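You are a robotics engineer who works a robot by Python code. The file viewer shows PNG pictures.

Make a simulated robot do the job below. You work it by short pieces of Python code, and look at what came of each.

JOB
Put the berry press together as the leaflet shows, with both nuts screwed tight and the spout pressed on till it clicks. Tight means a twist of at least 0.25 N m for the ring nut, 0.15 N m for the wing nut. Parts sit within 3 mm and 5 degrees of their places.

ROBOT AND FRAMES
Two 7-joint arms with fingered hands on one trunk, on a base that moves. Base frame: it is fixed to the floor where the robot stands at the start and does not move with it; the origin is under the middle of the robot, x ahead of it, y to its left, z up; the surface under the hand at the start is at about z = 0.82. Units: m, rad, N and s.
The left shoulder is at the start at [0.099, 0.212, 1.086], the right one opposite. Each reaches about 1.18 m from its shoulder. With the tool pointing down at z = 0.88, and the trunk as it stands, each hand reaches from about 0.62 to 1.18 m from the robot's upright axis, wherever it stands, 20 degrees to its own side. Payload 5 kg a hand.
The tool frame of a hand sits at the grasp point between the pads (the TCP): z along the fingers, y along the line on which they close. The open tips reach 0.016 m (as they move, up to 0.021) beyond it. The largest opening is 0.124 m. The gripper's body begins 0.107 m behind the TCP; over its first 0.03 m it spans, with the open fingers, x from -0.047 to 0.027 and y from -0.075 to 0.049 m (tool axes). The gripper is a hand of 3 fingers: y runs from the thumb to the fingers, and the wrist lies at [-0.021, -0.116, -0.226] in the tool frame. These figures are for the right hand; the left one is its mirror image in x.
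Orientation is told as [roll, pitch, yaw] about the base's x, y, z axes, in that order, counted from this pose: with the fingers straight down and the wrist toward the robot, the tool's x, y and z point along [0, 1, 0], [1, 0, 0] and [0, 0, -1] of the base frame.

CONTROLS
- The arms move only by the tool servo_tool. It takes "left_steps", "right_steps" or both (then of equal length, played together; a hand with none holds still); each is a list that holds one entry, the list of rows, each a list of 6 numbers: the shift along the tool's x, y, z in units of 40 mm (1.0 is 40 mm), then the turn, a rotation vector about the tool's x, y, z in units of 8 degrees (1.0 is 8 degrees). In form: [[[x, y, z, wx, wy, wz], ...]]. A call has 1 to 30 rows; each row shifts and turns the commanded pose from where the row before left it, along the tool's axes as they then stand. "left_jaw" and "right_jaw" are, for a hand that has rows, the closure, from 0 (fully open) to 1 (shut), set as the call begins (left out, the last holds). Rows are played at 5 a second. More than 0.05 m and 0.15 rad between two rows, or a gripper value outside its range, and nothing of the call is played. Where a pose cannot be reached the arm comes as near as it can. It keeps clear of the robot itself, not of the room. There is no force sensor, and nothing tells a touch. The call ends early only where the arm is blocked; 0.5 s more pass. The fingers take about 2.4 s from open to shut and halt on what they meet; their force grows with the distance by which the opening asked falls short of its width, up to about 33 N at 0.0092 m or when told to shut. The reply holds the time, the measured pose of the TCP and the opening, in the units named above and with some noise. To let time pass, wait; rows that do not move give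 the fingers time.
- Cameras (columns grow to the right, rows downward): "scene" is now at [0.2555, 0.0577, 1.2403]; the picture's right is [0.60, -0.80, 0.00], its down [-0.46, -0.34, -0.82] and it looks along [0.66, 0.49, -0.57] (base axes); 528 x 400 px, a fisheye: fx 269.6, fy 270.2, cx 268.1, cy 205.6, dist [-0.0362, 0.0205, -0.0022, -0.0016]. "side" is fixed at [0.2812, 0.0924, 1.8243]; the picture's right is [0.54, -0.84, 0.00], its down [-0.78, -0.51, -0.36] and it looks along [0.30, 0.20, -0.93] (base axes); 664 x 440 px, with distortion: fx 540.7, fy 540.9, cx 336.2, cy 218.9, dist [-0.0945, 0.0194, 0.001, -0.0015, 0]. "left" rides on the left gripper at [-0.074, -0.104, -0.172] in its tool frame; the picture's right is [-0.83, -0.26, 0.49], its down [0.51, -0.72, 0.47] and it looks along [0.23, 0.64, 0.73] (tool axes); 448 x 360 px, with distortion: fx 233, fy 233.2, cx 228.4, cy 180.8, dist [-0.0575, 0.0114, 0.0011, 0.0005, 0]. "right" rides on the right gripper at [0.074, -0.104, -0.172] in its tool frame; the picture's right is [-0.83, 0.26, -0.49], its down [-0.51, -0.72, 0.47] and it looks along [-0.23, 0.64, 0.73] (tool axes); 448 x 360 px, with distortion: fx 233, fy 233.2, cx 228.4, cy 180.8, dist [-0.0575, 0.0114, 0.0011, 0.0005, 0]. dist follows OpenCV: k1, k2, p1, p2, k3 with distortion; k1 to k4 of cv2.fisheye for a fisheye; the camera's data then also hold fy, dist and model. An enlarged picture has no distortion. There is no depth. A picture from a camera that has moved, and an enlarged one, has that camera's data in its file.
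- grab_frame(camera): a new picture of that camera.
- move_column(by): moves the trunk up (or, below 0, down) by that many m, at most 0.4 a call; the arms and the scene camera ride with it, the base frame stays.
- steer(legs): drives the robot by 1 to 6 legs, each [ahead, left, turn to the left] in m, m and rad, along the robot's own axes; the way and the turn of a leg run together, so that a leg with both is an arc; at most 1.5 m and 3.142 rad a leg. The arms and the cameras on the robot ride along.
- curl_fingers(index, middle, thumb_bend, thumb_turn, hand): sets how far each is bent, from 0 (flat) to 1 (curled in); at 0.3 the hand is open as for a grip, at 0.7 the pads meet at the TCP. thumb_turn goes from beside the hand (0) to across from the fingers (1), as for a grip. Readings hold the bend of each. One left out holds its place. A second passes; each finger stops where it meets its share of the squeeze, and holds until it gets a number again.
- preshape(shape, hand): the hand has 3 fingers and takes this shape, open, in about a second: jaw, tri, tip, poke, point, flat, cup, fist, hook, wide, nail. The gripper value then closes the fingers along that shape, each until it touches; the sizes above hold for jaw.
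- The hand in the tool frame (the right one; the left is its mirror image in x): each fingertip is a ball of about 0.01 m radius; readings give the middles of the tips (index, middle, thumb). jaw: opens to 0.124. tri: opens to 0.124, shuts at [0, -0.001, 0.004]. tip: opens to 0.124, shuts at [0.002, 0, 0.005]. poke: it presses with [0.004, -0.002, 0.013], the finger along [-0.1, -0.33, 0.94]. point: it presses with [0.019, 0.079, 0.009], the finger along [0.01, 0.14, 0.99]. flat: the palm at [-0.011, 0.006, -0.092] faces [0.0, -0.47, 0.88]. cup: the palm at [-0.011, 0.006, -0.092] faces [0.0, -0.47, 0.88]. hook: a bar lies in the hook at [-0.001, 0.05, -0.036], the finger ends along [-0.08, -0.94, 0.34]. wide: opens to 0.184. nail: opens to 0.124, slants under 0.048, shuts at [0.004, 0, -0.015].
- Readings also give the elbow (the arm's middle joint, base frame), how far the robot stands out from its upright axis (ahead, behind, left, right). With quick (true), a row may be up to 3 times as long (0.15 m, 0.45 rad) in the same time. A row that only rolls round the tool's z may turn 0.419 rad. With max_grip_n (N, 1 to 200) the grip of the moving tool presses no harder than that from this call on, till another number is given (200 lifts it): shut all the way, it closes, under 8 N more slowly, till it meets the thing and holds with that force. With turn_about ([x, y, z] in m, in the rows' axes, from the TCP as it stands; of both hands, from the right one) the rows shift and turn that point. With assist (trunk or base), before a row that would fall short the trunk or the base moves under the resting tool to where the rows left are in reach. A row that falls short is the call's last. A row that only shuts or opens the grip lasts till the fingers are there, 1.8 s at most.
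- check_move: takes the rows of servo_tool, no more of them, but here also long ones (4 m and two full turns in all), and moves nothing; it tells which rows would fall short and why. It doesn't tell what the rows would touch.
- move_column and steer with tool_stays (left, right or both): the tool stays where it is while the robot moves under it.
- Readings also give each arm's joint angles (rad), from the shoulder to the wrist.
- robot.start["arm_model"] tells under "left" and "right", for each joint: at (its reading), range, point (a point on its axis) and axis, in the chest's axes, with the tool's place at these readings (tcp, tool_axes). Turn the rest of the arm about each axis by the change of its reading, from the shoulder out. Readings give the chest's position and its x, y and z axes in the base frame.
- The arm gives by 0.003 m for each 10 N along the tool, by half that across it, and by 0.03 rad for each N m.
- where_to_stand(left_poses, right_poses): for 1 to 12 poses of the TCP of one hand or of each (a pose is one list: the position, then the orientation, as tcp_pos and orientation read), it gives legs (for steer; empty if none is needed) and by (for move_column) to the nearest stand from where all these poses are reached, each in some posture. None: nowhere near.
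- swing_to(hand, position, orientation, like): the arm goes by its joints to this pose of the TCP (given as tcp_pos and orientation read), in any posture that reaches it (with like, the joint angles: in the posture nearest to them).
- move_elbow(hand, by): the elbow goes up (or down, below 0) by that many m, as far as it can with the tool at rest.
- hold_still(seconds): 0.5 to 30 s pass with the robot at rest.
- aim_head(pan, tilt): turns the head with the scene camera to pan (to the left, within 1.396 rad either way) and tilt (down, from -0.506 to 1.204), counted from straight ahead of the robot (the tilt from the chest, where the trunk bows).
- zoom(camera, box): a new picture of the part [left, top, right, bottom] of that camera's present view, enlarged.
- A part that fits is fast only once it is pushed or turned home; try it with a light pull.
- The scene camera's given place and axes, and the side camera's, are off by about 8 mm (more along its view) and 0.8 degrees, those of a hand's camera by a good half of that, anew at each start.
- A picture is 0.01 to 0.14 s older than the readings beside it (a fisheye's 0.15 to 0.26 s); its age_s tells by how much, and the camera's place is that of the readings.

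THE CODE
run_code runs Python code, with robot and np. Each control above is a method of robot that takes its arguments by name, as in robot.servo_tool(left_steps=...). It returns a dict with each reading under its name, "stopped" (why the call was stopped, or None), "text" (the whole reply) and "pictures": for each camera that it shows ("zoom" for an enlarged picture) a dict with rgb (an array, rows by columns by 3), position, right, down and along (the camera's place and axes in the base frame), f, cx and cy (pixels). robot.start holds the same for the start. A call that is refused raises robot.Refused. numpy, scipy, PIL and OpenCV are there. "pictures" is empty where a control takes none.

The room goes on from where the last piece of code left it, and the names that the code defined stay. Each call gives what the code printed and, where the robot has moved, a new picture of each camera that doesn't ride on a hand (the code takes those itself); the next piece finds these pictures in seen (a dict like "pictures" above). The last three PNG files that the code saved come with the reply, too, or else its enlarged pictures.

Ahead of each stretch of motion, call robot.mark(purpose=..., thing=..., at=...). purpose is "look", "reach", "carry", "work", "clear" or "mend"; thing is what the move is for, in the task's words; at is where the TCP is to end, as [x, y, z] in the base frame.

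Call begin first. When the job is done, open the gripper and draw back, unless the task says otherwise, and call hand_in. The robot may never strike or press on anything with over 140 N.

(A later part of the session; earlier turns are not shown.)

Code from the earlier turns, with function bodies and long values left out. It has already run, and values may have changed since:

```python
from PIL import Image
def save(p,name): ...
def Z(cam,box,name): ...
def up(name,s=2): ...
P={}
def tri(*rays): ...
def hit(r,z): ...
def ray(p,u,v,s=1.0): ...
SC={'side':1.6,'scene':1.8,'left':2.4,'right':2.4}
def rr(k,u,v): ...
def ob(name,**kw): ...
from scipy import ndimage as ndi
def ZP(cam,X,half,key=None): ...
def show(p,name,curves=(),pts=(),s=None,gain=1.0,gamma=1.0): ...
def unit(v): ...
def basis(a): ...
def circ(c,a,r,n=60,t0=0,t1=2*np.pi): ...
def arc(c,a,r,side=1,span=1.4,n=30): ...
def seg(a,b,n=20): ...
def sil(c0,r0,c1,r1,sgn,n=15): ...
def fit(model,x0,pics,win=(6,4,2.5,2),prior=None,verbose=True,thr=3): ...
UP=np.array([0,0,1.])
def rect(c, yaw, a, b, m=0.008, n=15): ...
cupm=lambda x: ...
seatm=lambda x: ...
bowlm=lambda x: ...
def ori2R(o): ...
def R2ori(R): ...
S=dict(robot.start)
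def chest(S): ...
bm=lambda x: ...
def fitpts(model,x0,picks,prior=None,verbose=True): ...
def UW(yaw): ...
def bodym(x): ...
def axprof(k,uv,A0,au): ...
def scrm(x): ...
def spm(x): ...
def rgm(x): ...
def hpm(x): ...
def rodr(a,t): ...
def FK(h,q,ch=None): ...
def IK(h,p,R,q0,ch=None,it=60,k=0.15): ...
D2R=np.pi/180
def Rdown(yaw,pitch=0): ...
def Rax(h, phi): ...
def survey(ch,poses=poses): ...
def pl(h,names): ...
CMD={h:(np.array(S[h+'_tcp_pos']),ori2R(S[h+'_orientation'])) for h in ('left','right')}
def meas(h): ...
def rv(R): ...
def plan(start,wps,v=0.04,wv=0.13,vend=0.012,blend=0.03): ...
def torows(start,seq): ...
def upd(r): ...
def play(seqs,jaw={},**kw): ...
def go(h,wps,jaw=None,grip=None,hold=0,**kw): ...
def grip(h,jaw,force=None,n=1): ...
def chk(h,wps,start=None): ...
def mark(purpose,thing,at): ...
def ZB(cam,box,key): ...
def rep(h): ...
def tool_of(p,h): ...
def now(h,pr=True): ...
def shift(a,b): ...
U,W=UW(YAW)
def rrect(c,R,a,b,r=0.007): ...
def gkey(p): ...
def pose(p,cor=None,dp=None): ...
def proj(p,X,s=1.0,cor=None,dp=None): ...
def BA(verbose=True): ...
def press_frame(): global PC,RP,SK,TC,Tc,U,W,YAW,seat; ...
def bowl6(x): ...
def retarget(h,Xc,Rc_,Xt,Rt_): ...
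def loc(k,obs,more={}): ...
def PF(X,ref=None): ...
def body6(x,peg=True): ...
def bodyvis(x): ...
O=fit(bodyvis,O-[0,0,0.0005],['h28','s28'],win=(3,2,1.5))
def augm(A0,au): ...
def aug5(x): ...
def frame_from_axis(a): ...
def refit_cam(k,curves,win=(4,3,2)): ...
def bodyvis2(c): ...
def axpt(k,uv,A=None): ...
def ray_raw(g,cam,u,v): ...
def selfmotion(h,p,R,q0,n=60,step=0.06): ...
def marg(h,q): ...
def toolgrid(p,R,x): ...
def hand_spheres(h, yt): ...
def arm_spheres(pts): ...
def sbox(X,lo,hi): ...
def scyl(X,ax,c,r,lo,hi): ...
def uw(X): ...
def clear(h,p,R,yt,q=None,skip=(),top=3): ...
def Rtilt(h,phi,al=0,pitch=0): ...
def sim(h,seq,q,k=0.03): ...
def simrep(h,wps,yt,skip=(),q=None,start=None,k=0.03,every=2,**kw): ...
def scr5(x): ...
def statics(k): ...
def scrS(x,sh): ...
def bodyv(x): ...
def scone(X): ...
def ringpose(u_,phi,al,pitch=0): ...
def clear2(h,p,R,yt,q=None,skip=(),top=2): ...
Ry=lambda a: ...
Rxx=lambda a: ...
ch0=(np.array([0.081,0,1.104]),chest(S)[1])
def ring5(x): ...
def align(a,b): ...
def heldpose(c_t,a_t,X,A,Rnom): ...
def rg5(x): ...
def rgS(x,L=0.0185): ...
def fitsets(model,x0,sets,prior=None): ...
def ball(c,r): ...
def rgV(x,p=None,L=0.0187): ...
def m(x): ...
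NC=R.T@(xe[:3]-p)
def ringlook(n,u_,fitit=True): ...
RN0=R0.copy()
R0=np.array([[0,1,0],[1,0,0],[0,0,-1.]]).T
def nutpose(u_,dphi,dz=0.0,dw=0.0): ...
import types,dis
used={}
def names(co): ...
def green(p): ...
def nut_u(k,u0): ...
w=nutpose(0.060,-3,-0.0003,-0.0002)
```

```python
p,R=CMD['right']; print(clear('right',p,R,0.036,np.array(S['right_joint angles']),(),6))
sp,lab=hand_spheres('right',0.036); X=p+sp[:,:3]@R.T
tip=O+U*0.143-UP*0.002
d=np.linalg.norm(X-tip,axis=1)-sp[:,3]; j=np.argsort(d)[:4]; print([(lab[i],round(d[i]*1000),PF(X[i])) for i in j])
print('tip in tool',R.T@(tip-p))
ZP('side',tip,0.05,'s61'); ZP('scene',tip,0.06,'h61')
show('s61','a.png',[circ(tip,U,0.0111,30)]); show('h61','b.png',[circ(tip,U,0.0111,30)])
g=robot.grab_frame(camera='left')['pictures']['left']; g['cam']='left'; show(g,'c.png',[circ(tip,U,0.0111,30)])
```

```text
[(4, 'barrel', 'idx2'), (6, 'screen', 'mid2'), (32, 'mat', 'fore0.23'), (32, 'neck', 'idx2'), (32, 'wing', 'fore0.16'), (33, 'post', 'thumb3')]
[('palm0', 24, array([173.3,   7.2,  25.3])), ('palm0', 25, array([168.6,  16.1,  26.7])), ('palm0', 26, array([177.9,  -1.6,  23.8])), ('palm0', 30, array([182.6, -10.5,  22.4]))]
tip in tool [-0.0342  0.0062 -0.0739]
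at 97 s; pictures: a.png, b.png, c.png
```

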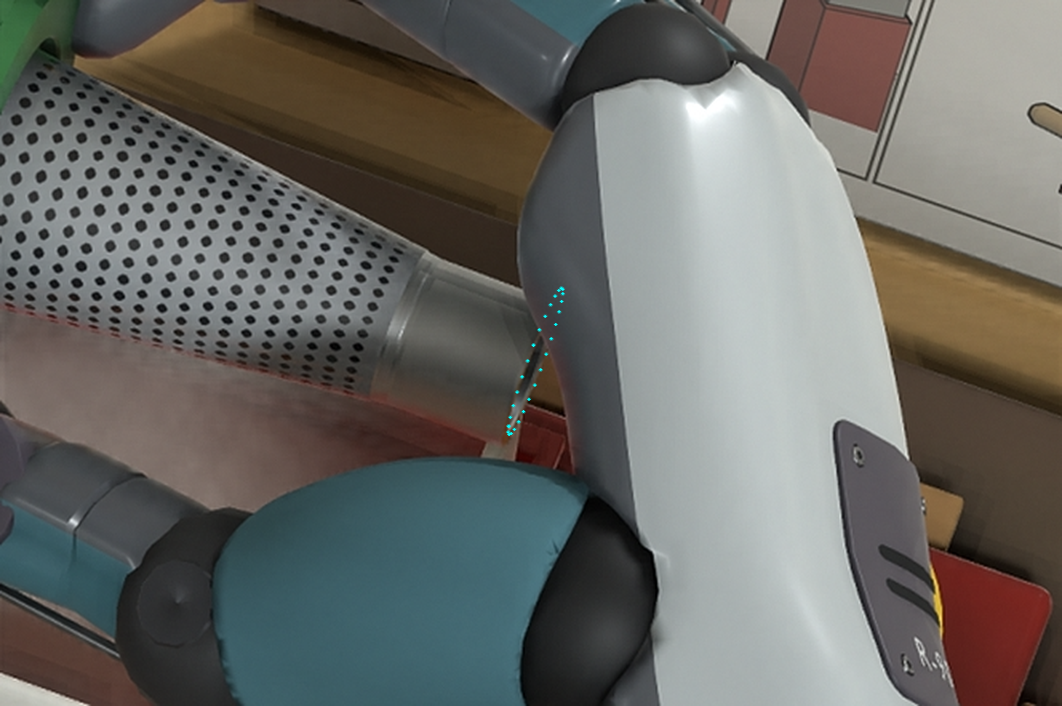

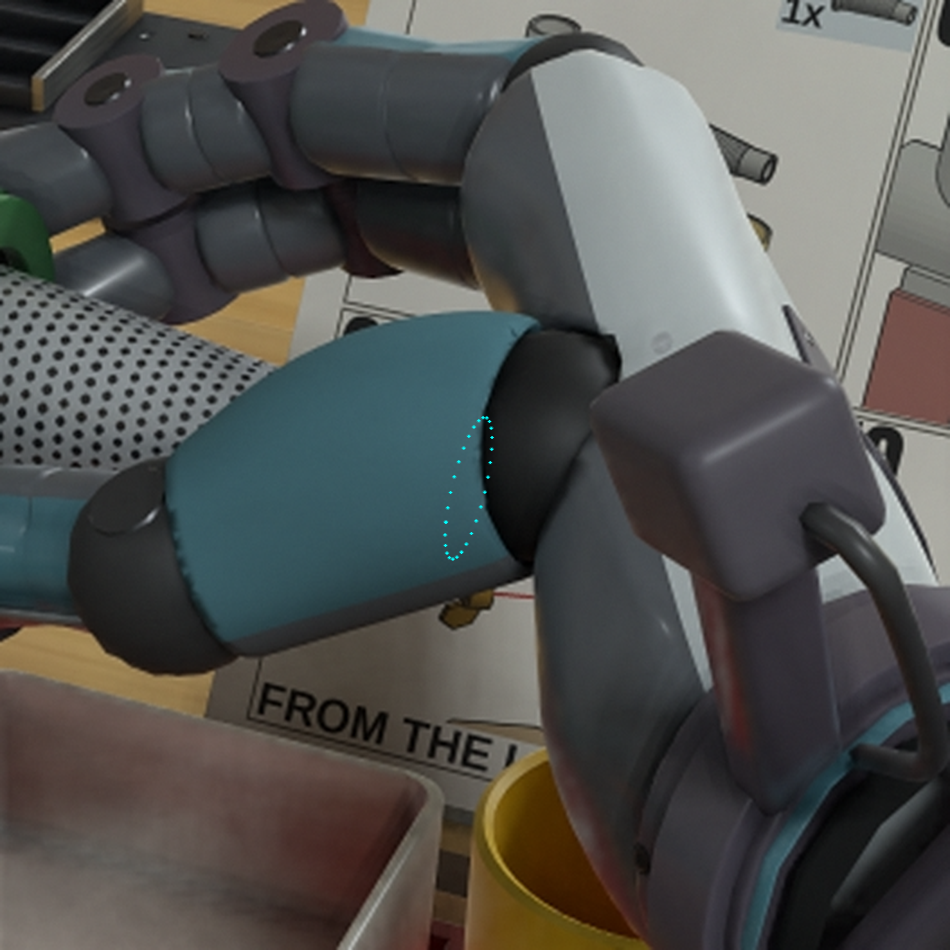

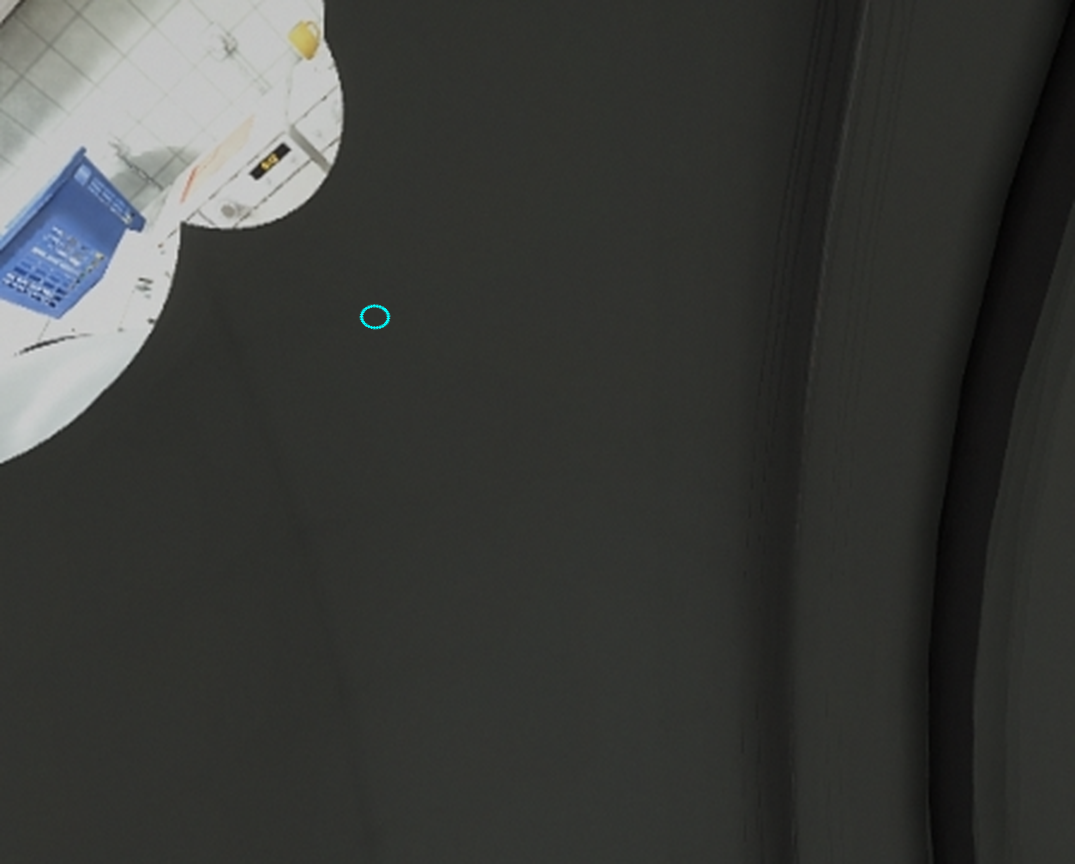

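```python
wps=[nutpose(0.0588-0.0008*(d+3)/75,d,-0.0002,0) for d in np.arange(-3,78,5)]
simrep('right',wps,0.036,skip=('screen','barrel'),every=1,blend=0)
for d in (60,66,72,78,84):
    p,R=nutpose(0.058,d); print(d,clear('right',p,R,0.036,None,('screen','barrel'),3),clear('right',p,R,0.046,None,('screen','barrel'),3))
```

```text
0 [60.6 -4.8  5.5] e0.000 m0.59 elb [ 0.51 -0.31  0.86] [(32, 'neck', 'idx2'), (32, 'wing', 'fore0.16')]
1 [60.5 -4.1  6. ] e0.000 m0.59 elb [ 0.52 -0.31  0.88] [(33, 'neck', 'idx2'), (35, 'post', 'thumb3')]
2 [60.4 -3.3  6.5] e0.000 m0.61 elb [ 0.52 -0.31  0.9 ] [(33, 'neck', 'idx2'), (36, 'post', 'mid2')]
3 [60.4 -2.5  6.8] e0.000 m0.63 elb [ 0.53 -0.3   0.91] [(34, 'neck', 'idx2'), (35, 'post', 'mid2')]
4 [60.3 -1.6  7.1] e0.000 m0.65 elb [ 0.54 -0.3   0.92] [(34, 'neck', 'thumb3'), (34, 'post', 'mid2')]
5 [60.2 -0.7  7.2] e0.000 m0.65 elb [ 0.54 -0.3   0.93] [(33, 'neck', 'thumb3'), (33, 'post', 'mid2')]
6 [60.1  0.2  7.3] e0.000 m0.64 elb [ 0.55 -0.29  0.94] [(31, 'neck', 'thumb3'), (31, 'post', 'idx2')]
7 [60.1  1.1  7.2] e0.000 m0.63 elb [ 0.55 -0.29  0.95] [(29, 'post', 'idx2'), (30, 'neck', 'thumb3')]
8 [60.  2.  7.] e0.000 m0.61 elb [ 0.55 -0.28  0.95] [(27, 'post', 'idx2'), (28, 'neck', 'thumb3')]
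9 [59.9  2.9  6.7] e0.000 m0.59 elb [ 0.55 -0.27  0.96] [(26, 'post', 'idx2'), (27, 'neck', 'thumb3')]
10 [59.8  3.6  6.3] e0.000 m0.58 elb [ 0.55 -0.26  0.96] [(24, 'bowl', 'mid0'), (24, 'cup', 'mid0')]
11 [59.8  4.1  6. ] e0.000 m0.56 elb [ 0.56 -0.26  0.96] [(21, 'bowl', 'mid0'), (21, 'cup', 'mid0')]
12 [59.8  4.4  5.8] e0.000 m0.55 elb [ 0.56 -0.25  0.96] [(19, 'bowl', 'mid0'), (19, 'cup', 'mid0')]
60 [(27, 'neck', 'thumb3'), (27, 'post', 'idx2'), (31, 'bowl', 'mid0')] [(28, 'bowl', 'mid1'), (29, 'post', 'idx2'), (30, 'neck', 'thumb3')]
66 [(26, 'bowl', 'mid0'), (26, 'neck', 'thumb3'), (26, 'post', 'idx2')] [(24, 'bowl', 'mid0'), (27, 'cup', 'mid0'), (27, 'post', 'idx2')]
72 [(22, 'bowl', 'mid0'), (23, 'cup', 'mid0'), (25, 'neck', 'thumb3')] [(19, 'bowl', 'mid0'), (22, 'cup', 'mid0'), (26, 'neck', 'thumb3')]
78 [(18, 'cup', 'mid0'), (19, 'bowl', 'mid0'), (24, 'neck', 'thumb3')] [(16, 'bowl', 'mid0'), (18, 'cup', 'mid0'), (25, 'neck', 'thumb3')]
84 [(13, 'cup', 'mid0'), (16, 'bowl', 'mid0'), (23, 'neck', 'thumb3')] [(13, 'bowl', 'mid0'), (13, 'cup', 'mid0'), (23, 'neck', 'thumb3')]
at 97 s; pictures: none, as the robot has not moved
```

```python
wps=[nutpose(0.0586-0.0008*(d+3)/85,d,-0.0002,0) for d in np.arange(-3,83,5)]
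mark('work','ring nut',wps[-1][0])
go('right',wps,hold=3,blend=0)
x3=ringlook(62,0.060,False); now('right')
for k in('s62','h62'): print(k,np.round(nut_u(k,0.060),1))
print(S['right_fingertips'])
```

```text
right t 100.4 tcp [0.6755 0.3472 0.9741] err mm [-1.8  0.2  1. ] rot deg [ 0.11 -0.07  0.05] w 0.048 q [1.881, 0.133, -1.096, 1.517, 1.632, -1.25, 2.15] elbow [0.5588, -0.244, 0.953] chest [0.0824, -0.0009, 1.0982] [-0.0034, -0.0049, 0.0] stopped None
cam h62 [ 0.1 -0.   0.1 -0.  -0.  -0. ]
now right [0.677  0.3452 0.9736] err mm [-0.3 -1.8  0.4] rot deg [ 0.1  -0.05 -0.05]
s62 [59.9 60.  60.1 60.3 52.  60.5 60.7 60.7 60.9 61.2 61.5 62. ]
h62 [52.  52.  52.  61.2 61.1 61.  61.1 61.3 61.4 61.4 61.4 61.2]
[[0.0081, 0.0349, 0.0043], [-0.0158, 0.0342, 0.0047], [-0.0014, -0.0349, 0.0049]]
at 100 s; pictures: scene, side, a.png, b.png
```

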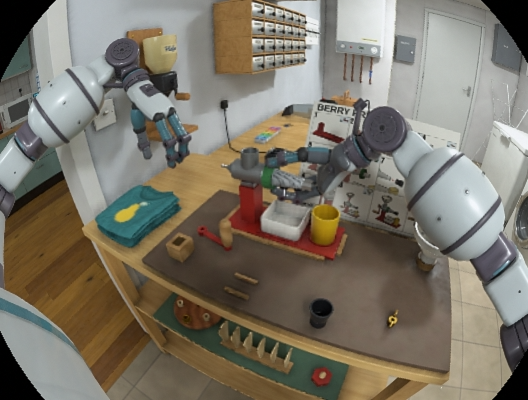

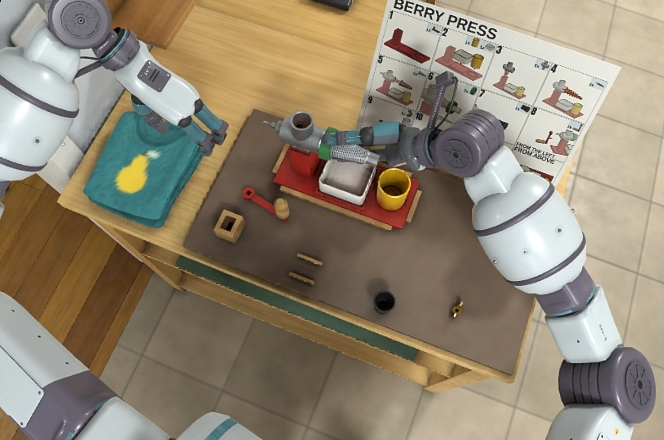

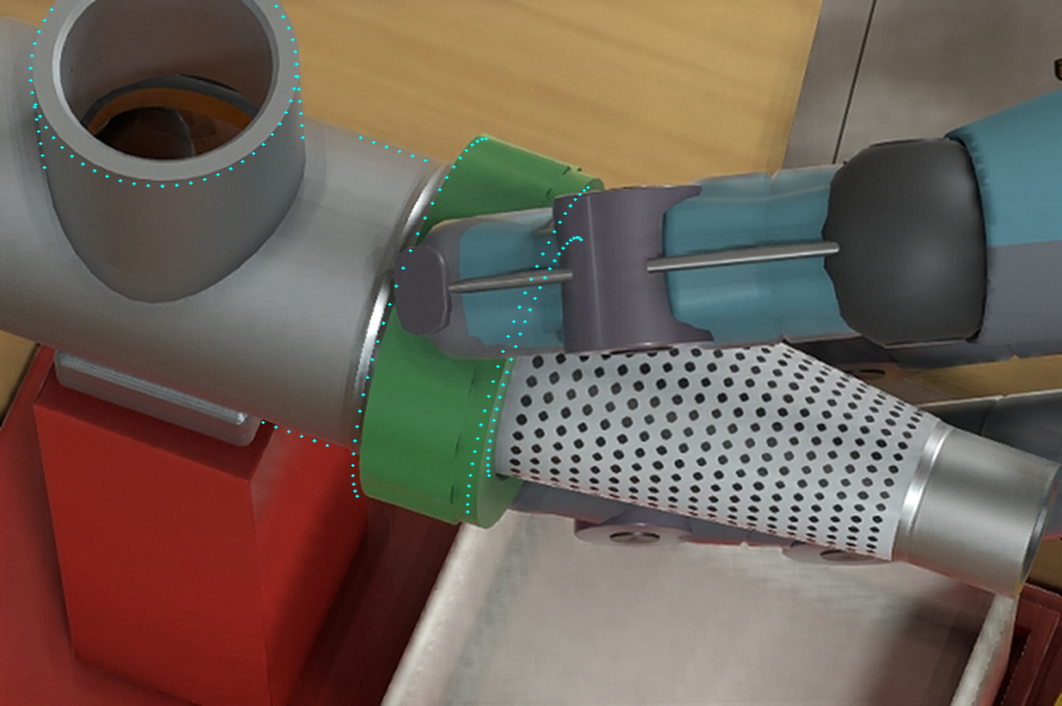

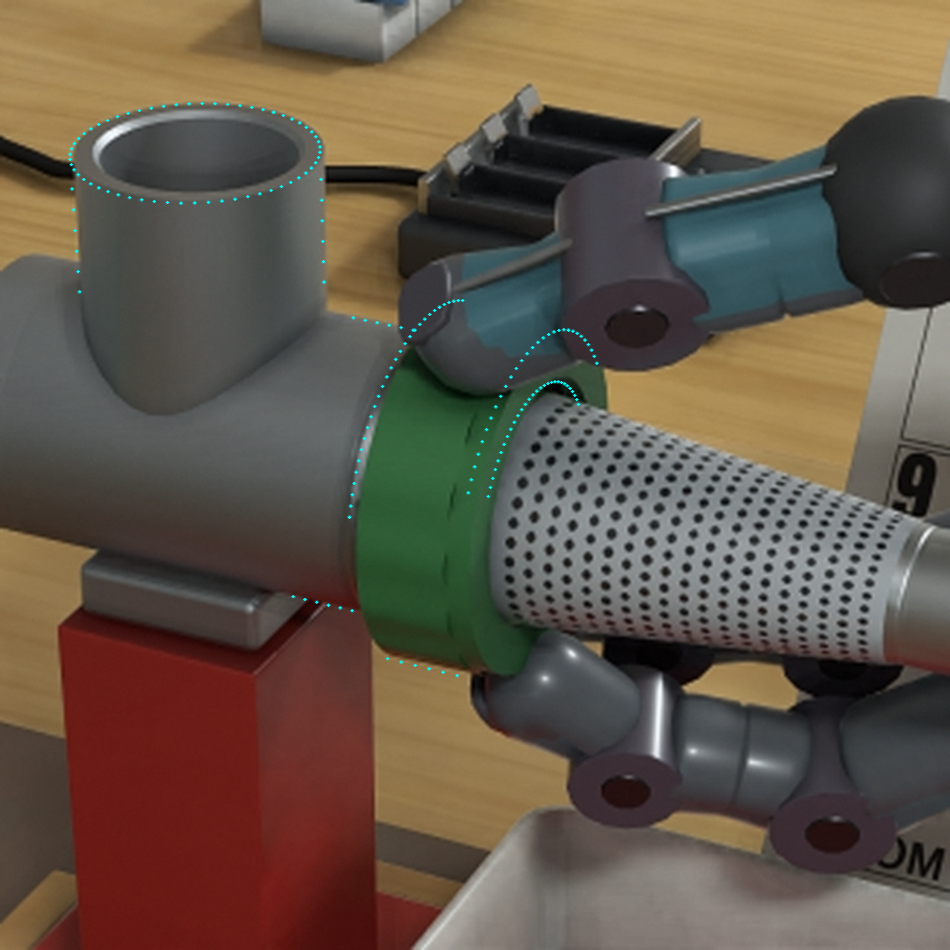

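```python
def prof(k,t,r0=0.0245):
    p=P[k]; us=np.arange(0.030,0.048,0.0001); I=np.asarray(p['rgb']).astype(float)
    X=O+np.outer(us,U)+r0*(np.cos(t*D2R)*W+np.sin(t*D2R)*UP); uv=proj(p,X)
    return us,np.stack([ndi.map_coordinates(I[...,c],[uv[:,1],uv[:,0]],order=1) for c in range(3)],-1)
def crop(k,box,sc=3):
    p=P[k]; s=SC[p['cam']]; im=Image.fromarray(np.asarray(p['rgb']).astype(np.uint8)); b=[int(v/s) for v in box]
    im=im.crop(b); return im.resize((int(im.width*s*sc),int(im.height*s*sc)),Image.BICUBIC)
def side_by_side(ims,name):
    Wd=sum(i.width for i in ims); H=max(i.height for i in ims); o=Image.new('RGB',(Wd,H)); x=0
    for i in ims: o.paste(i,(x,0)); x+=i.width
    o.save(name)
side_by_side([crop(k,(320,280,440,520)) for k in('s59','s60','s62')],'a.png')
def gap(k):
    out=[]
    for t in (125,135,145):
        us,v=prof(k,t); g=(v[:,1]-np.maximum(v[:,0],v[:,2]))/(v[:,1]+10); j=np.argmax(g>0.16); b=ndi.gaussian_filter1d(v.sum(1),2)
        lo=(us>0.034)&(us<0.0405); jj=np.argmax(np.where(lo,b,0)); out.append((round(us[jj]*1000,2),round(us[j]*1000,2),round((us[j]-us[jj])*1000,2)))
    return out
for k in('s58','s59','s60','s62'): print(k,gap(k))
```

```text
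s58 [(np.float64(38.7), np.float64(46.7), np.float64(8.0)), (np.float64(38.8), np.float64(46.7), np.float64(7.9)), (np.float64(38.1), np.float64(46.6), np.float64(8.5))]
s59 [(np.float64(38.6), np.float64(43.0), np.float64(4.4)), (np.float64(38.7), np.float64(43.0), np.float64(4.3)), (np.float64(38.1), np.float64(42.7), np.float64(4.6))]
s60 [(np.float64(38.4), np.float64(40.7), np.float64(2.3)), (np.float64(38.5), np.float64(40.9), np.float64(2.4)), (np.float64(38.0), np.float64(40.8), np.float64(2.8))]
s62 [(np.float64(38.9), np.float64(40.7), np.float64(1.8)), (np.float64(38.7), np.float64(40.9), np.float64(2.2)), (np.float64(38.5), np.float64(40.7), np.float64(2.2))]
at 100 s; pictures: a.png
```

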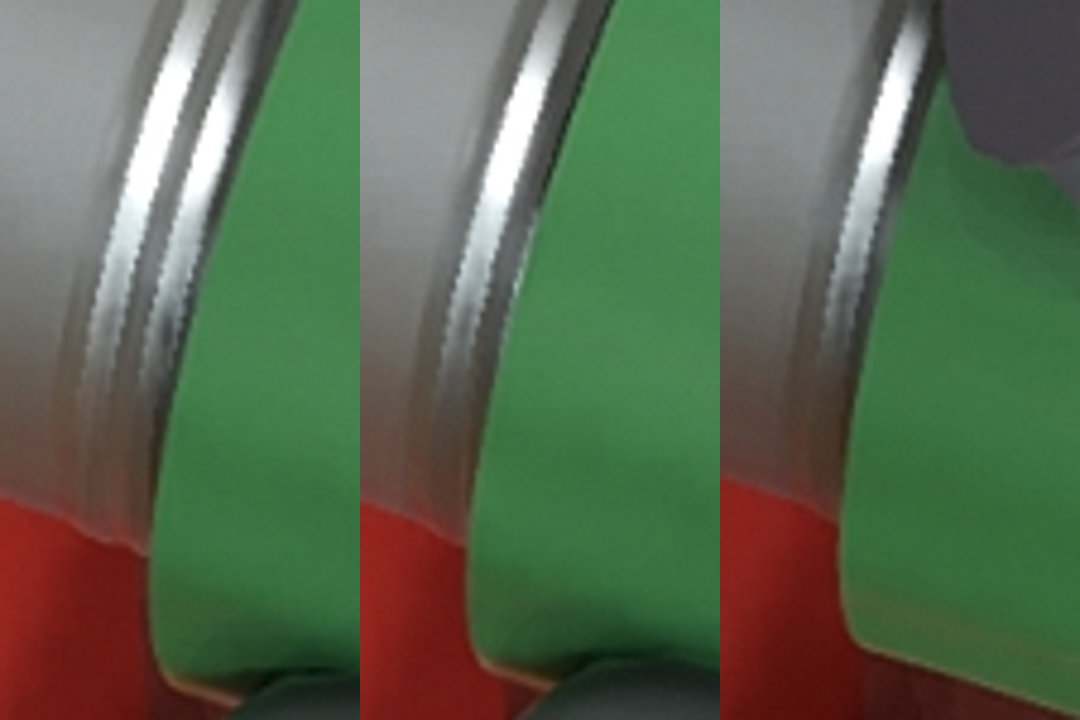

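```python
GC=np.array([-0.003,0.0015,0.006])
AL=27
def arcw(u0,u1,f0,f1,al,st=5):
    n=int(np.ceil(abs(f1-f0)/st)); return [ringpose(u0+(u1-u0)*t,f0+(f1-f0)*t,al) for t in np.linspace(0,1,n+1)]
um=0.0606-0.0085
for al in (24,27,30):
  for f in (-40,-34,-28,66,72,78,84):
    p,R=ringpose(um,f,al); q=IK('right',p,R,np.array(S['right_joint angles']) if f>0 else np.array([1.651,0.271,-1.19,1.934,0.288,-0.632,1.937]),ch0)[0]
    print(al,f,clear('right',p,R,0.045,q,('screen','barrel'),3), np.round(FK('right',q,ch0)[2][3],2))
  p,R=ringpose(um-0.006,30,al); print(al,'screen',clear('right',p,R,0.037,None,('barrel',),2))
```

```text
24 -40 [(-17, 'mat', 'fore0.23'), (-13, 'table', 'fore0.32'), (-13, 'wing', 'fore0.16')] [ 0.48 -0.3   0.81]
24 -34 [(-2, 'mat', 'fore0.23'), (-1, 'wing', 'fore0.16'), (1, 'table', 'fore0.32')] [ 0.49 -0.3   0.83]
24 -28 [(12, 'wing', 'fore0.16'), (13, 'mat', 'fore0.23'), (16, 'table', 'fore0.32')] [ 0.5  -0.3   0.84]
24 66 [(14, 'bowl', 'mid0'), (20, 'post', 'idx2'), (23, 'neck', 'thumb3')] [ 0.57 -0.25  1.  ]
24 72 [(10, 'bowl', 'mid0'), (19, 'cup', 'mid0'), (19, 'post', 'idx2')] [ 0.57 -0.24  1.  ]
24 78 [(7, 'bowl', 'mid0'), (14, 'cup', 'mid0'), (19, 'post', 'idx2')] [ 0.57 -0.24  1.  ]
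24 84 [(9, 'cup', 'mid0'), (10, 'bowl', 'mid0'), (19, 'post', 'idx2')] [ 0.57 -0.23  1.  ]
24 screen [(3, 'screen', 'thumb3'), (21, 'post', 'idx2')]
27 -40 [(-8, 'mat', 'fore0.23'), (-6, 'table', 'fore0.32'), (-6, 'wing', 'fore0.16')] [ 0.48 -0.3   0.82]
27 -34 [(7, 'mat', 'fore0.23'), (7, 'wing', 'fore0.16'), (10, 'table', 'fore0.32')] [ 0.49 -0.3   0.84]
27 -28 [(21, 'wing', 'fore0.16'), (23, 'mat', 'fore0.23'), (26, 'table', 'fore0.32')] [ 0.5  -0.3   0.85]
27 66 [(15, 'bowl', 'mid0'), (19, 'post', 'idx2'), (23, 'neck', 'thumb3')] [ 0.57 -0.24  1.01]
27 72 [(11, 'bowl', 'mid0'), (19, 'post', 'idx2'), (22, 'neck', 'thumb3')] [ 0.57 -0.24  1.01]
27 78 [(8, 'bowl', 'mid0'), (18, 'cup', 'mid0'), (19, 'post', 'idx2')] [ 0.57 -0.23  1.01]
27 84 [(7, 'bowl', 'mid0'), (14, 'cup', 'mid0'), (19, 'post', 'idx2')] [ 0.57 -0.22  1.  ]
27 screen [(3, 'screen', 'thumb3'), (20, 'post', 'idx2')]
30 -40 [(0, 'mat', 'fore0.23'), (1, 'wing', 'fore0.16'), (2, 'table', 'fore0.32')] [ 0.49 -0.3   0.83]
30 -34 [(15, 'wing', 'fore0.16'), (17, 'mat', 'fore0.23'), (19, 'table', 'fore0.32')] [ 0.5  -0.3   0.85]
30 -28 [(27, 'post', 'thumb3'), (28, 'neck', 'idx2'), (30, 'wing', 'fore0.16')] [ 0.51 -0.3   0.86]
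30 66 [(16, 'bowl', 'mid0'), (19, 'post', 'idx2'), (23, 'neck', 'thumb3')] [ 0.57 -0.23  1.02]
30 72 [(12, 'bowl', 'mid0'), (18, 'post', 'idx2'), (21, 'neck', 'thumb3')] [ 0.57 -0.23  1.01]
30 78 [(9, 'bowl', 'mid0'), (18, 'post', 'idx2'), (21, 'neck', 'thumb3')] [ 0.57 -0.22  1.01]
30 84 [(6, 'bowl', 'mid0'), (18, 'cup', 'mid0'), (18, 'post', 'idx2')] [ 0.57 -0.21  1.01]
30 screen [(3, 'screen', 'thumb3'), (20, 'post', 'idx2')]
at 100 s; pictures: none, as the robot has not moved
```

```python
AL=28; F0,F1=-26,73
p,R=CMD['right']
back=[ringpose(um+0.004,66,20),ringpose(um+0.002,55,23),ringpose(um+0.001,42,26)]+arcw(um,um,30,F0,AL)
simrep('right',back,0.046,skip=('barrel',),every=2,blend=0.006,wv=0.145)
mark('reach','ring nut',back[-1][0])
grip('right',0.42,22)
go('right',back,hold=3,blend=0.006,wv=0.145)
x3=ringlook(63,0.060,False); now('right')
print(gap('s63'))
for k in('s63','h63'): print(k,np.round(nut_u(k,0.060),1))
```

```text
0 [60.5  3.9  3.6] e0.000 m0.54 elb [ 0.55 -0.25  0.95] [(12, 'bowl', 'mid0'), (16, 'cup', 'mid0')]
2 [58.1  3.1  4.4] e0.000 m0.56 elb [ 0.56 -0.26  0.96] [(12, 'screen', 'idx2'), (23, 'bowl', 'mid1')]
4 [56.6  2.   5.2] e0.000 m0.59 elb [ 0.56 -0.27  0.96] [(12, 'screen', 'idx2'), (26, 'post', 'idx2')]
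6 [56.   0.5  5.6] e0.000 m0.62 elb [ 0.55 -0.28  0.96] [(12, 'screen', 'idx2'), (31, 'post', 'idx2')]
8 [56.  -1.   5.6] e0.000 m0.65 elb [ 0.55 -0.3   0.94] [(12, 'screen', 'idx2'), (36, 'neck', 'idx2')]
10 [56.  -2.5  5.1] e0.000 m0.60 elb [ 0.53 -0.3   0.91] [(12, 'screen', 'idx2'), (33, 'neck', 'idx2')]
12 [56.  -3.5  4.5] e0.000 m0.58 elb [ 0.52 -0.3   0.88] [(12, 'screen', 'idx2'), (29, 'post', 'thumb3')]
13 [56.  -3.7  4.3] e0.000 m0.58 elb [ 0.51 -0.3   0.87] [(12, 'screen', 'idx2'), (29, 'neck', 'idx2')]
right t 101.8 tcp [0.6777 0.3502 0.9747] err mm [0.4 3.2 1.6] rot deg [-0.01 -0.03 -0.03] w 0.0721 q [1.883, 0.129, -1.098, 1.515, 1.628, -1.248, 2.152] elbow [0.5583, -0.2401, 0.953] chest [0.082, 0.0003, 1.0994] [-0.0034, -0.0049, 0.0] stopped None
tips [[0.0092, 0.046, 0.0058], [-0.0149, 0.0454, 0.0051], [0.0002, -0.0472, 0.004]] [0.47, 0.47, 0.47, 1.0]
right t 105.3 tcp [0.6695 0.3502 0.9708] err mm [ 1.4  1.2 -1.2] rot deg [-0.1   0.2   0.21] w 0.0722 q [1.686, 0.257, -1.225, 1.937, 0.192, -0.679, 1.808] elbow [0.5158, -0.3008, 0.8649] chest [0.0827, -0.0005, 1.0981] [-0.0034, -0.0049, 0.0] stopped None
cam h63 [ 0.1  0.   0.  -0.   0.1 -0. ]
now right [0.6684 0.3498 0.9711] err mm [ 0.3  0.9 -0.9] rot deg [0.11 0.17 0.11]
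[(np.float64(39.2), np.float64(40.9), np.float64(1.7)), (np.float64(39.0), np.float64(41.1), np.float64(2.1)), (np.float64(38.8), np.float64(41.0), np.float64(2.2))]
s63 [60.2 60.2 60.2 60.3 60.5 60.7 60.9 60.9 61.1 61.4 61.7 62.1]
h63 [61.4 61.5 61.3 61.4 61.3 61.3 61.6 61.7 61.9 61.9 61.9 61.7]
at 105 s; pictures: scene, side, a.png, b.png
```

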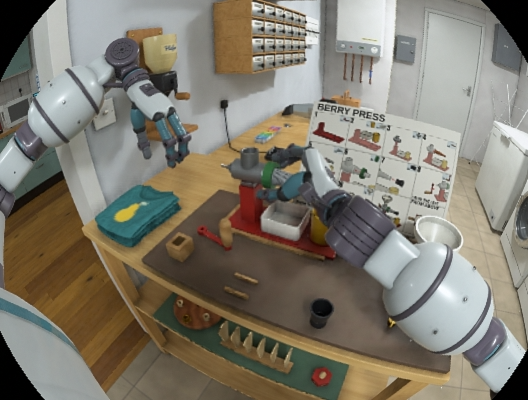

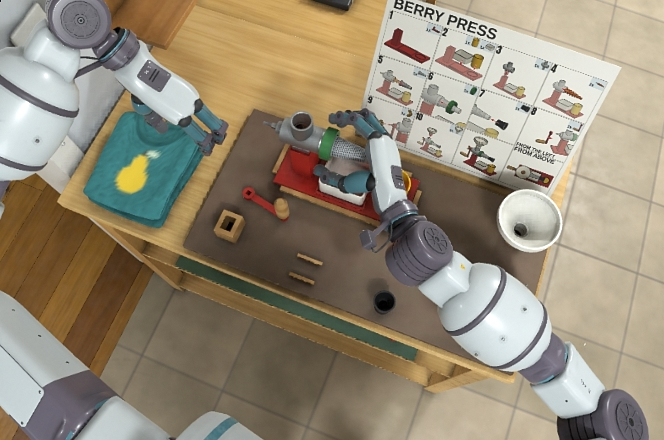

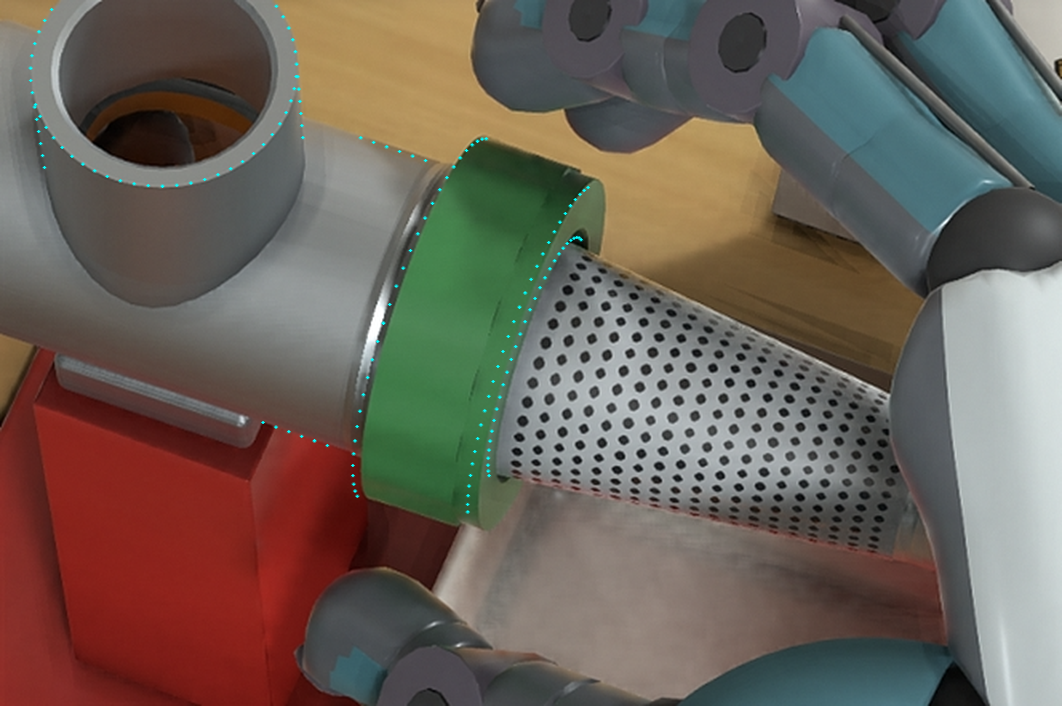

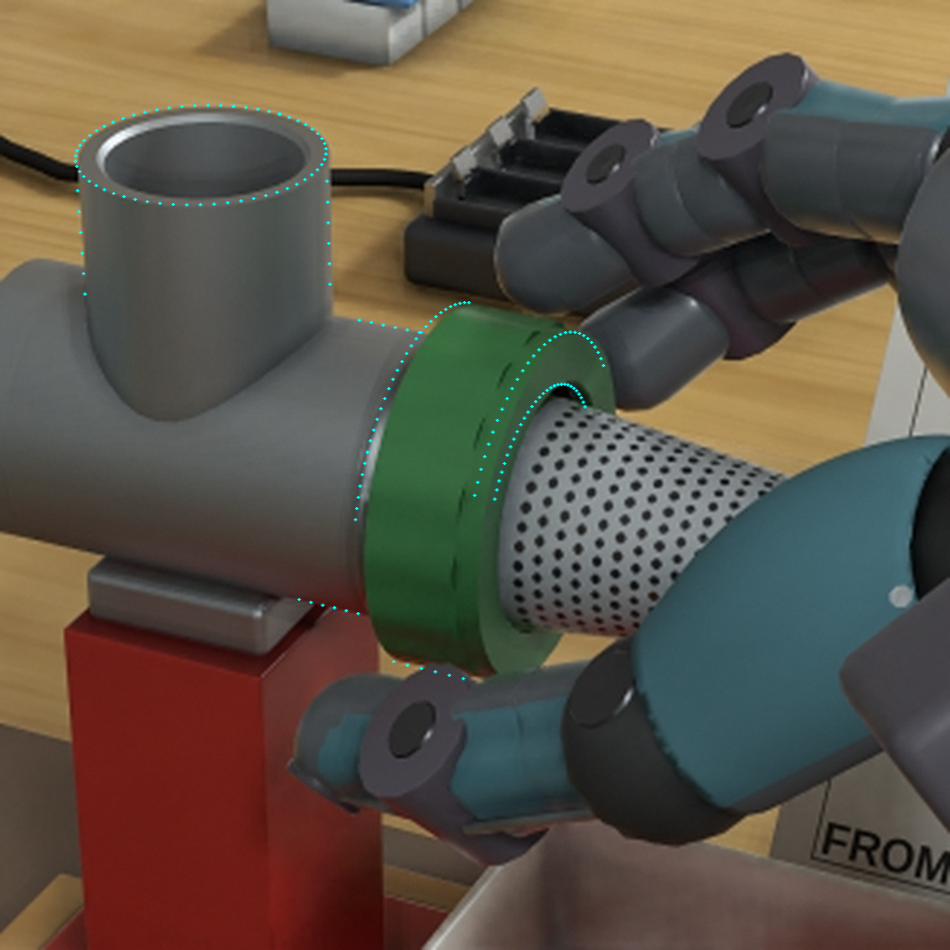

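```python
def stroke(um,adv=0.0012,f0=F0,f1=F1,force=22):
    w=arcw(um,um-adv,f0,f1,AL); mark('work','ring nut',w[-1][0])
    grip('right',1,force)
    go('right',w[1:],hold=3,blend=0,wv=0.145,vend=0.02)
stroke(um,0.0018)
x3=ringlook(64,0.060,False); now('right')
print(gap('s64'))
for k in('s64','h64'): print(k,np.round(nut_u(k,0.060),1))
print(S['right_fingertips'])
```

```text
right t 107.0 tcp [0.6696 0.3503 0.9708] err mm [ 1.5  1.3 -1.2] rot deg [0.   0.22 0.26] w 0.0506 q [1.686, 0.257, -1.225, 1.937, 0.192, -0.679, 1.808] elbow [0.5142, -0.301, 0.8641] chest [0.0827, -0.0005, 1.0981] [-0.0034, -0.0049, 0.0] stopped None
tips [[0.0084, 0.0364, 0.0052], [-0.015, 0.0342, 0.0055], [0.0002, -0.0367, 0.0036]] [0.53, 0.54, 0.54, 1.0]
right t 110.3 tcp [0.6728 0.3539 0.9716] err mm [-3.3  1.6  0.9] rot deg [0.25 0.04 0.45] w 0.0492 q [1.918, 0.068, -1.105, 1.36, 1.784, -1.361, 1.958] elbow [0.5654, -0.2133, 0.9682] chest [0.0823, -0.0008, 1.0977] [-0.0034, -0.0049, 0.0] stopped None
cam h64 [ 0.2  0.   0.1 -0.   0.  -0.1]
now right [0.6728 0.3531 0.9727] err mm [-3.3  0.8  2. ] rot deg [0.22 0.02 0.36]
[(np.float64(39.0), np.float64(40.1), np.float64(1.1)), (np.float64(38.9), np.float64(40.4), np.float64(1.5)), (np.float64(35.3), np.float64(40.2), np.float64(4.9))]
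s64 [59.2 59.3 52.  52.  52.  52.  60.2 60.2 60.4 60.8 61.1 52. ]
h64 [52.  52.  52.  52.  52.  60.5 60.6 60.8 60.9 60.9 61.  61. ]
[[0.0087, 0.0348, 0.005], [-0.0149, 0.0345, 0.0049], [-0.001, -0.0382, 0.0028]]
at 110 s; pictures: scene, side, a.png, b.png
```

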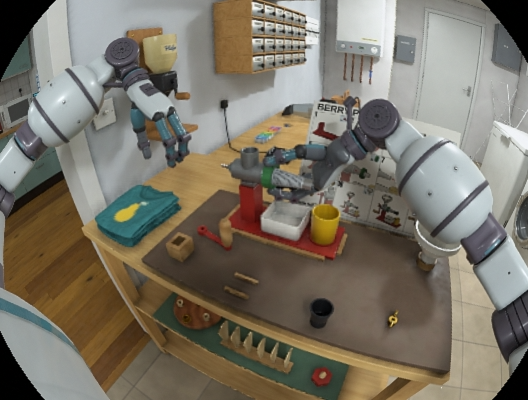

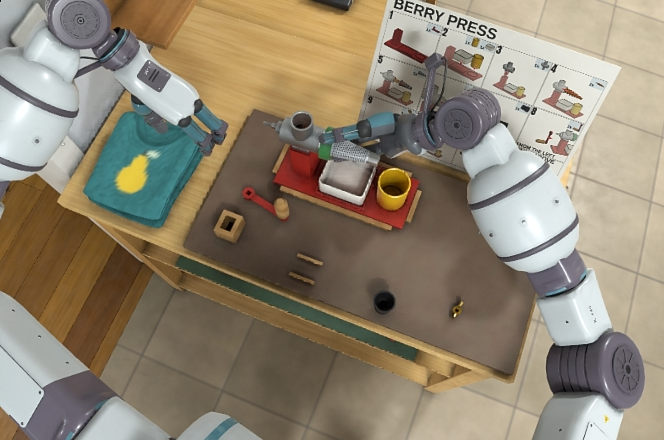

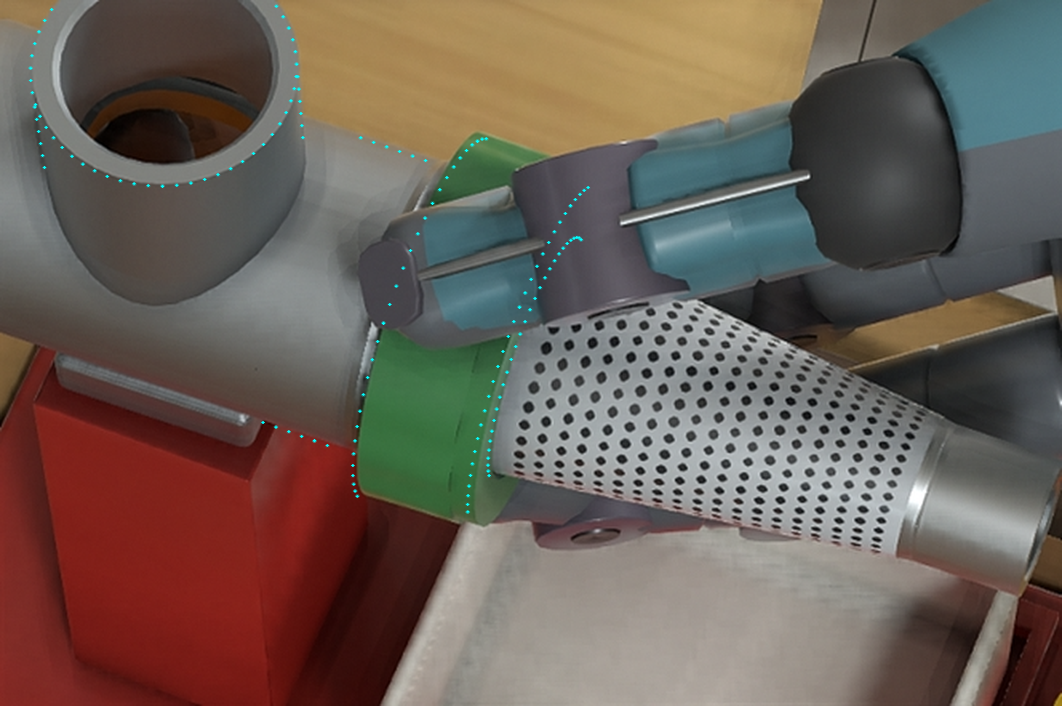

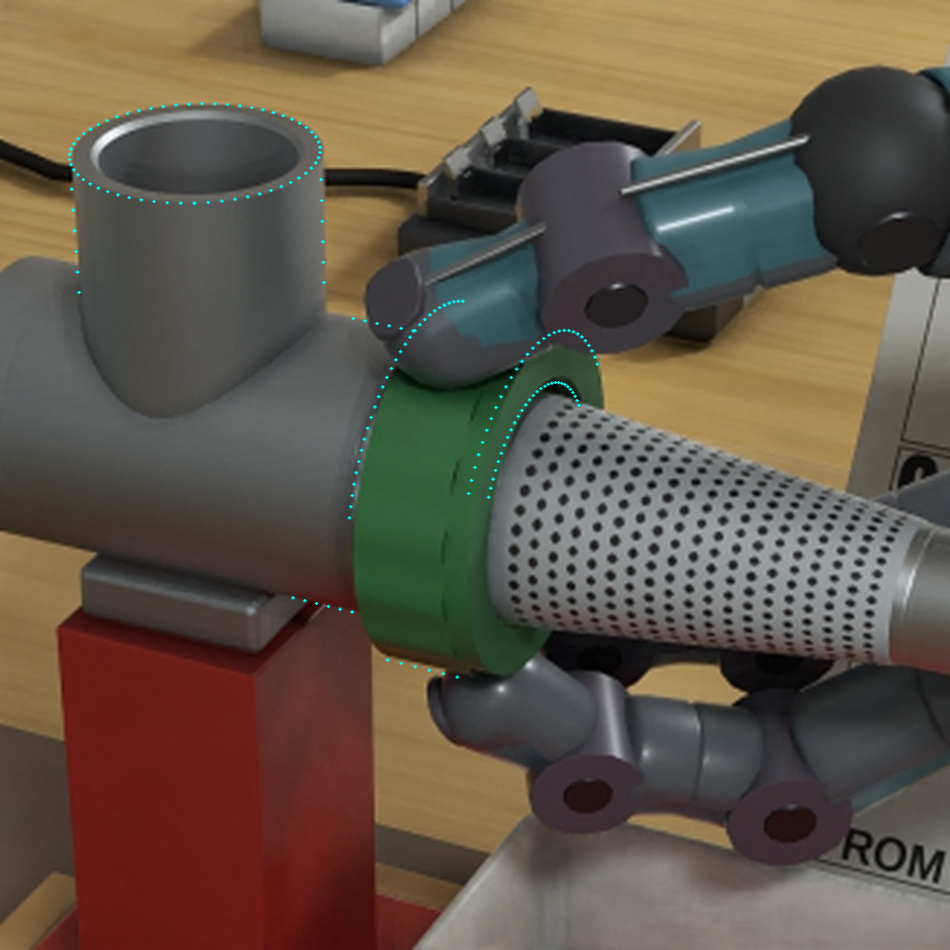

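```python
def stroke(um,adv=0.0012,f0=F0,f1=F1,force=22,corr=np.array([-0.0018,0,0.0005])):
    w=arcw(um,um-adv,f0,f1,AL); n=len(w); w=[(p+corr*i/(n-1),R) for i,(p,R) in enumerate(w)]
    mark('work','ring nut',w[-1][0])
    grip('right',1,force)
    go('right',w[1:],hold=2,blend=0,wv=0.145,vend=0.02)
def backswing(um,f1=F1,f0=F0):
    w=arcw(um,um,f1-6,f0,AL); mark('reach','ring nut',w[-1][0])
    grip('right',0.45)
    go('right',w,hold=0,blend=0,wv=0.145,vend=0.02)
def ringm(n,u0):
    ringlook(n,u0,False); print(gap('s%d'%n))
    for k in('s%d'%n,'h%d'%n): print(k,np.round(nut_u(k,u0),1))
    print(S['right_fingertips'])
um=0.0600-0.0085
backswing(um); stroke(um); ringm(65,0.059)
```

```text
right t 111.8 tcp [0.6751 0.3536 0.9697] err mm [-1.   1.3 -1. ] rot deg [ 0.2  -0.08  0.15] w 0.068 q [1.916, 0.066, -1.105, 1.358, 1.778, -1.36, 1.957] elbow [0.5654, -0.2097, 0.9683] chest [0.0828, -0.0005, 1.0976] [-0.0034, -0.0049, 0.0] stopped None
tips [[0.0093, 0.0449, 0.0048], [-0.0154, 0.0436, 0.0046], [0.0003, -0.0451, 0.0043]] [0.48, 0.48, 0.48, 1.0]
right t 114.8 tcp [0.6672 0.3512 0.9727] err mm [-0.8  1.7  0.7] rot deg [-0.31 -0.07  0.02] w 0.068 q [1.71, 0.262, -1.248, 1.939, 0.178, -0.677, 1.843] elbow [0.5191, -0.3016, 0.8713] chest [0.0829, 0.0002, 1.0975] [-0.0034, -0.0049, 0.0] stopped None
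right t 116.3 tcp [0.6688 0.351  0.9731] err mm [0.8 1.5 1.1] rot deg [0.   0.22 0.14] w 0.0496 q [1.707, 0.26, -1.244, 1.939, 0.176, -0.677, 1.845] elbow [0.5204, -0.3008, 0.8743] chest [0.083, 0.0003, 1.0975] [-0.0034, -0.0049, 0.0] stopped None
tips [[0.0088, 0.0363, 0.0039], [-0.016, 0.0339, 0.0045], [0.0002, -0.0354, 0.0036]] [0.53, 0.54, 0.54, 1.0]
right t 119.5 tcp [0.6729 0.3537 0.9725] err mm [-1.4  1.4  1.3] rot deg [-0.07  0.1   0.23] w 0.0488 q [1.93, 0.073, -1.127, 1.361, 1.798, -1.346, 1.963] elbow [0.5645, -0.2141, 0.9717] chest [0.0821, -0.0003, 1.0987] [-0.0034, -0.0049, 0.0] stopped None
cam h65 [ 0.3  0.1  0.1 -0.1  0.  -0.1]
[(np.float64(34.6), np.float64(39.1), np.float64(4.5)), (np.float64(34.1), np.float64(39.5), np.float64(5.4)), (np.float64(34.1), np.float64(39.4), np.float64(5.3))]
s65 [58.5 58.6 51.  51.  51.  51.  59.3 59.3 59.4 59.8 60.  51. ]
h65 [51.  51.  51.  51.  61.9 59.8 59.8 59.8 59.8 59.9 59.9 59.9]
[[0.0092, 0.0345, 0.0046], [-0.016, 0.0339, 0.0045], [-0.0008, -0.0373, 0.0044]]
at 120 s; pictures: scene, side, a.png, b.png
```

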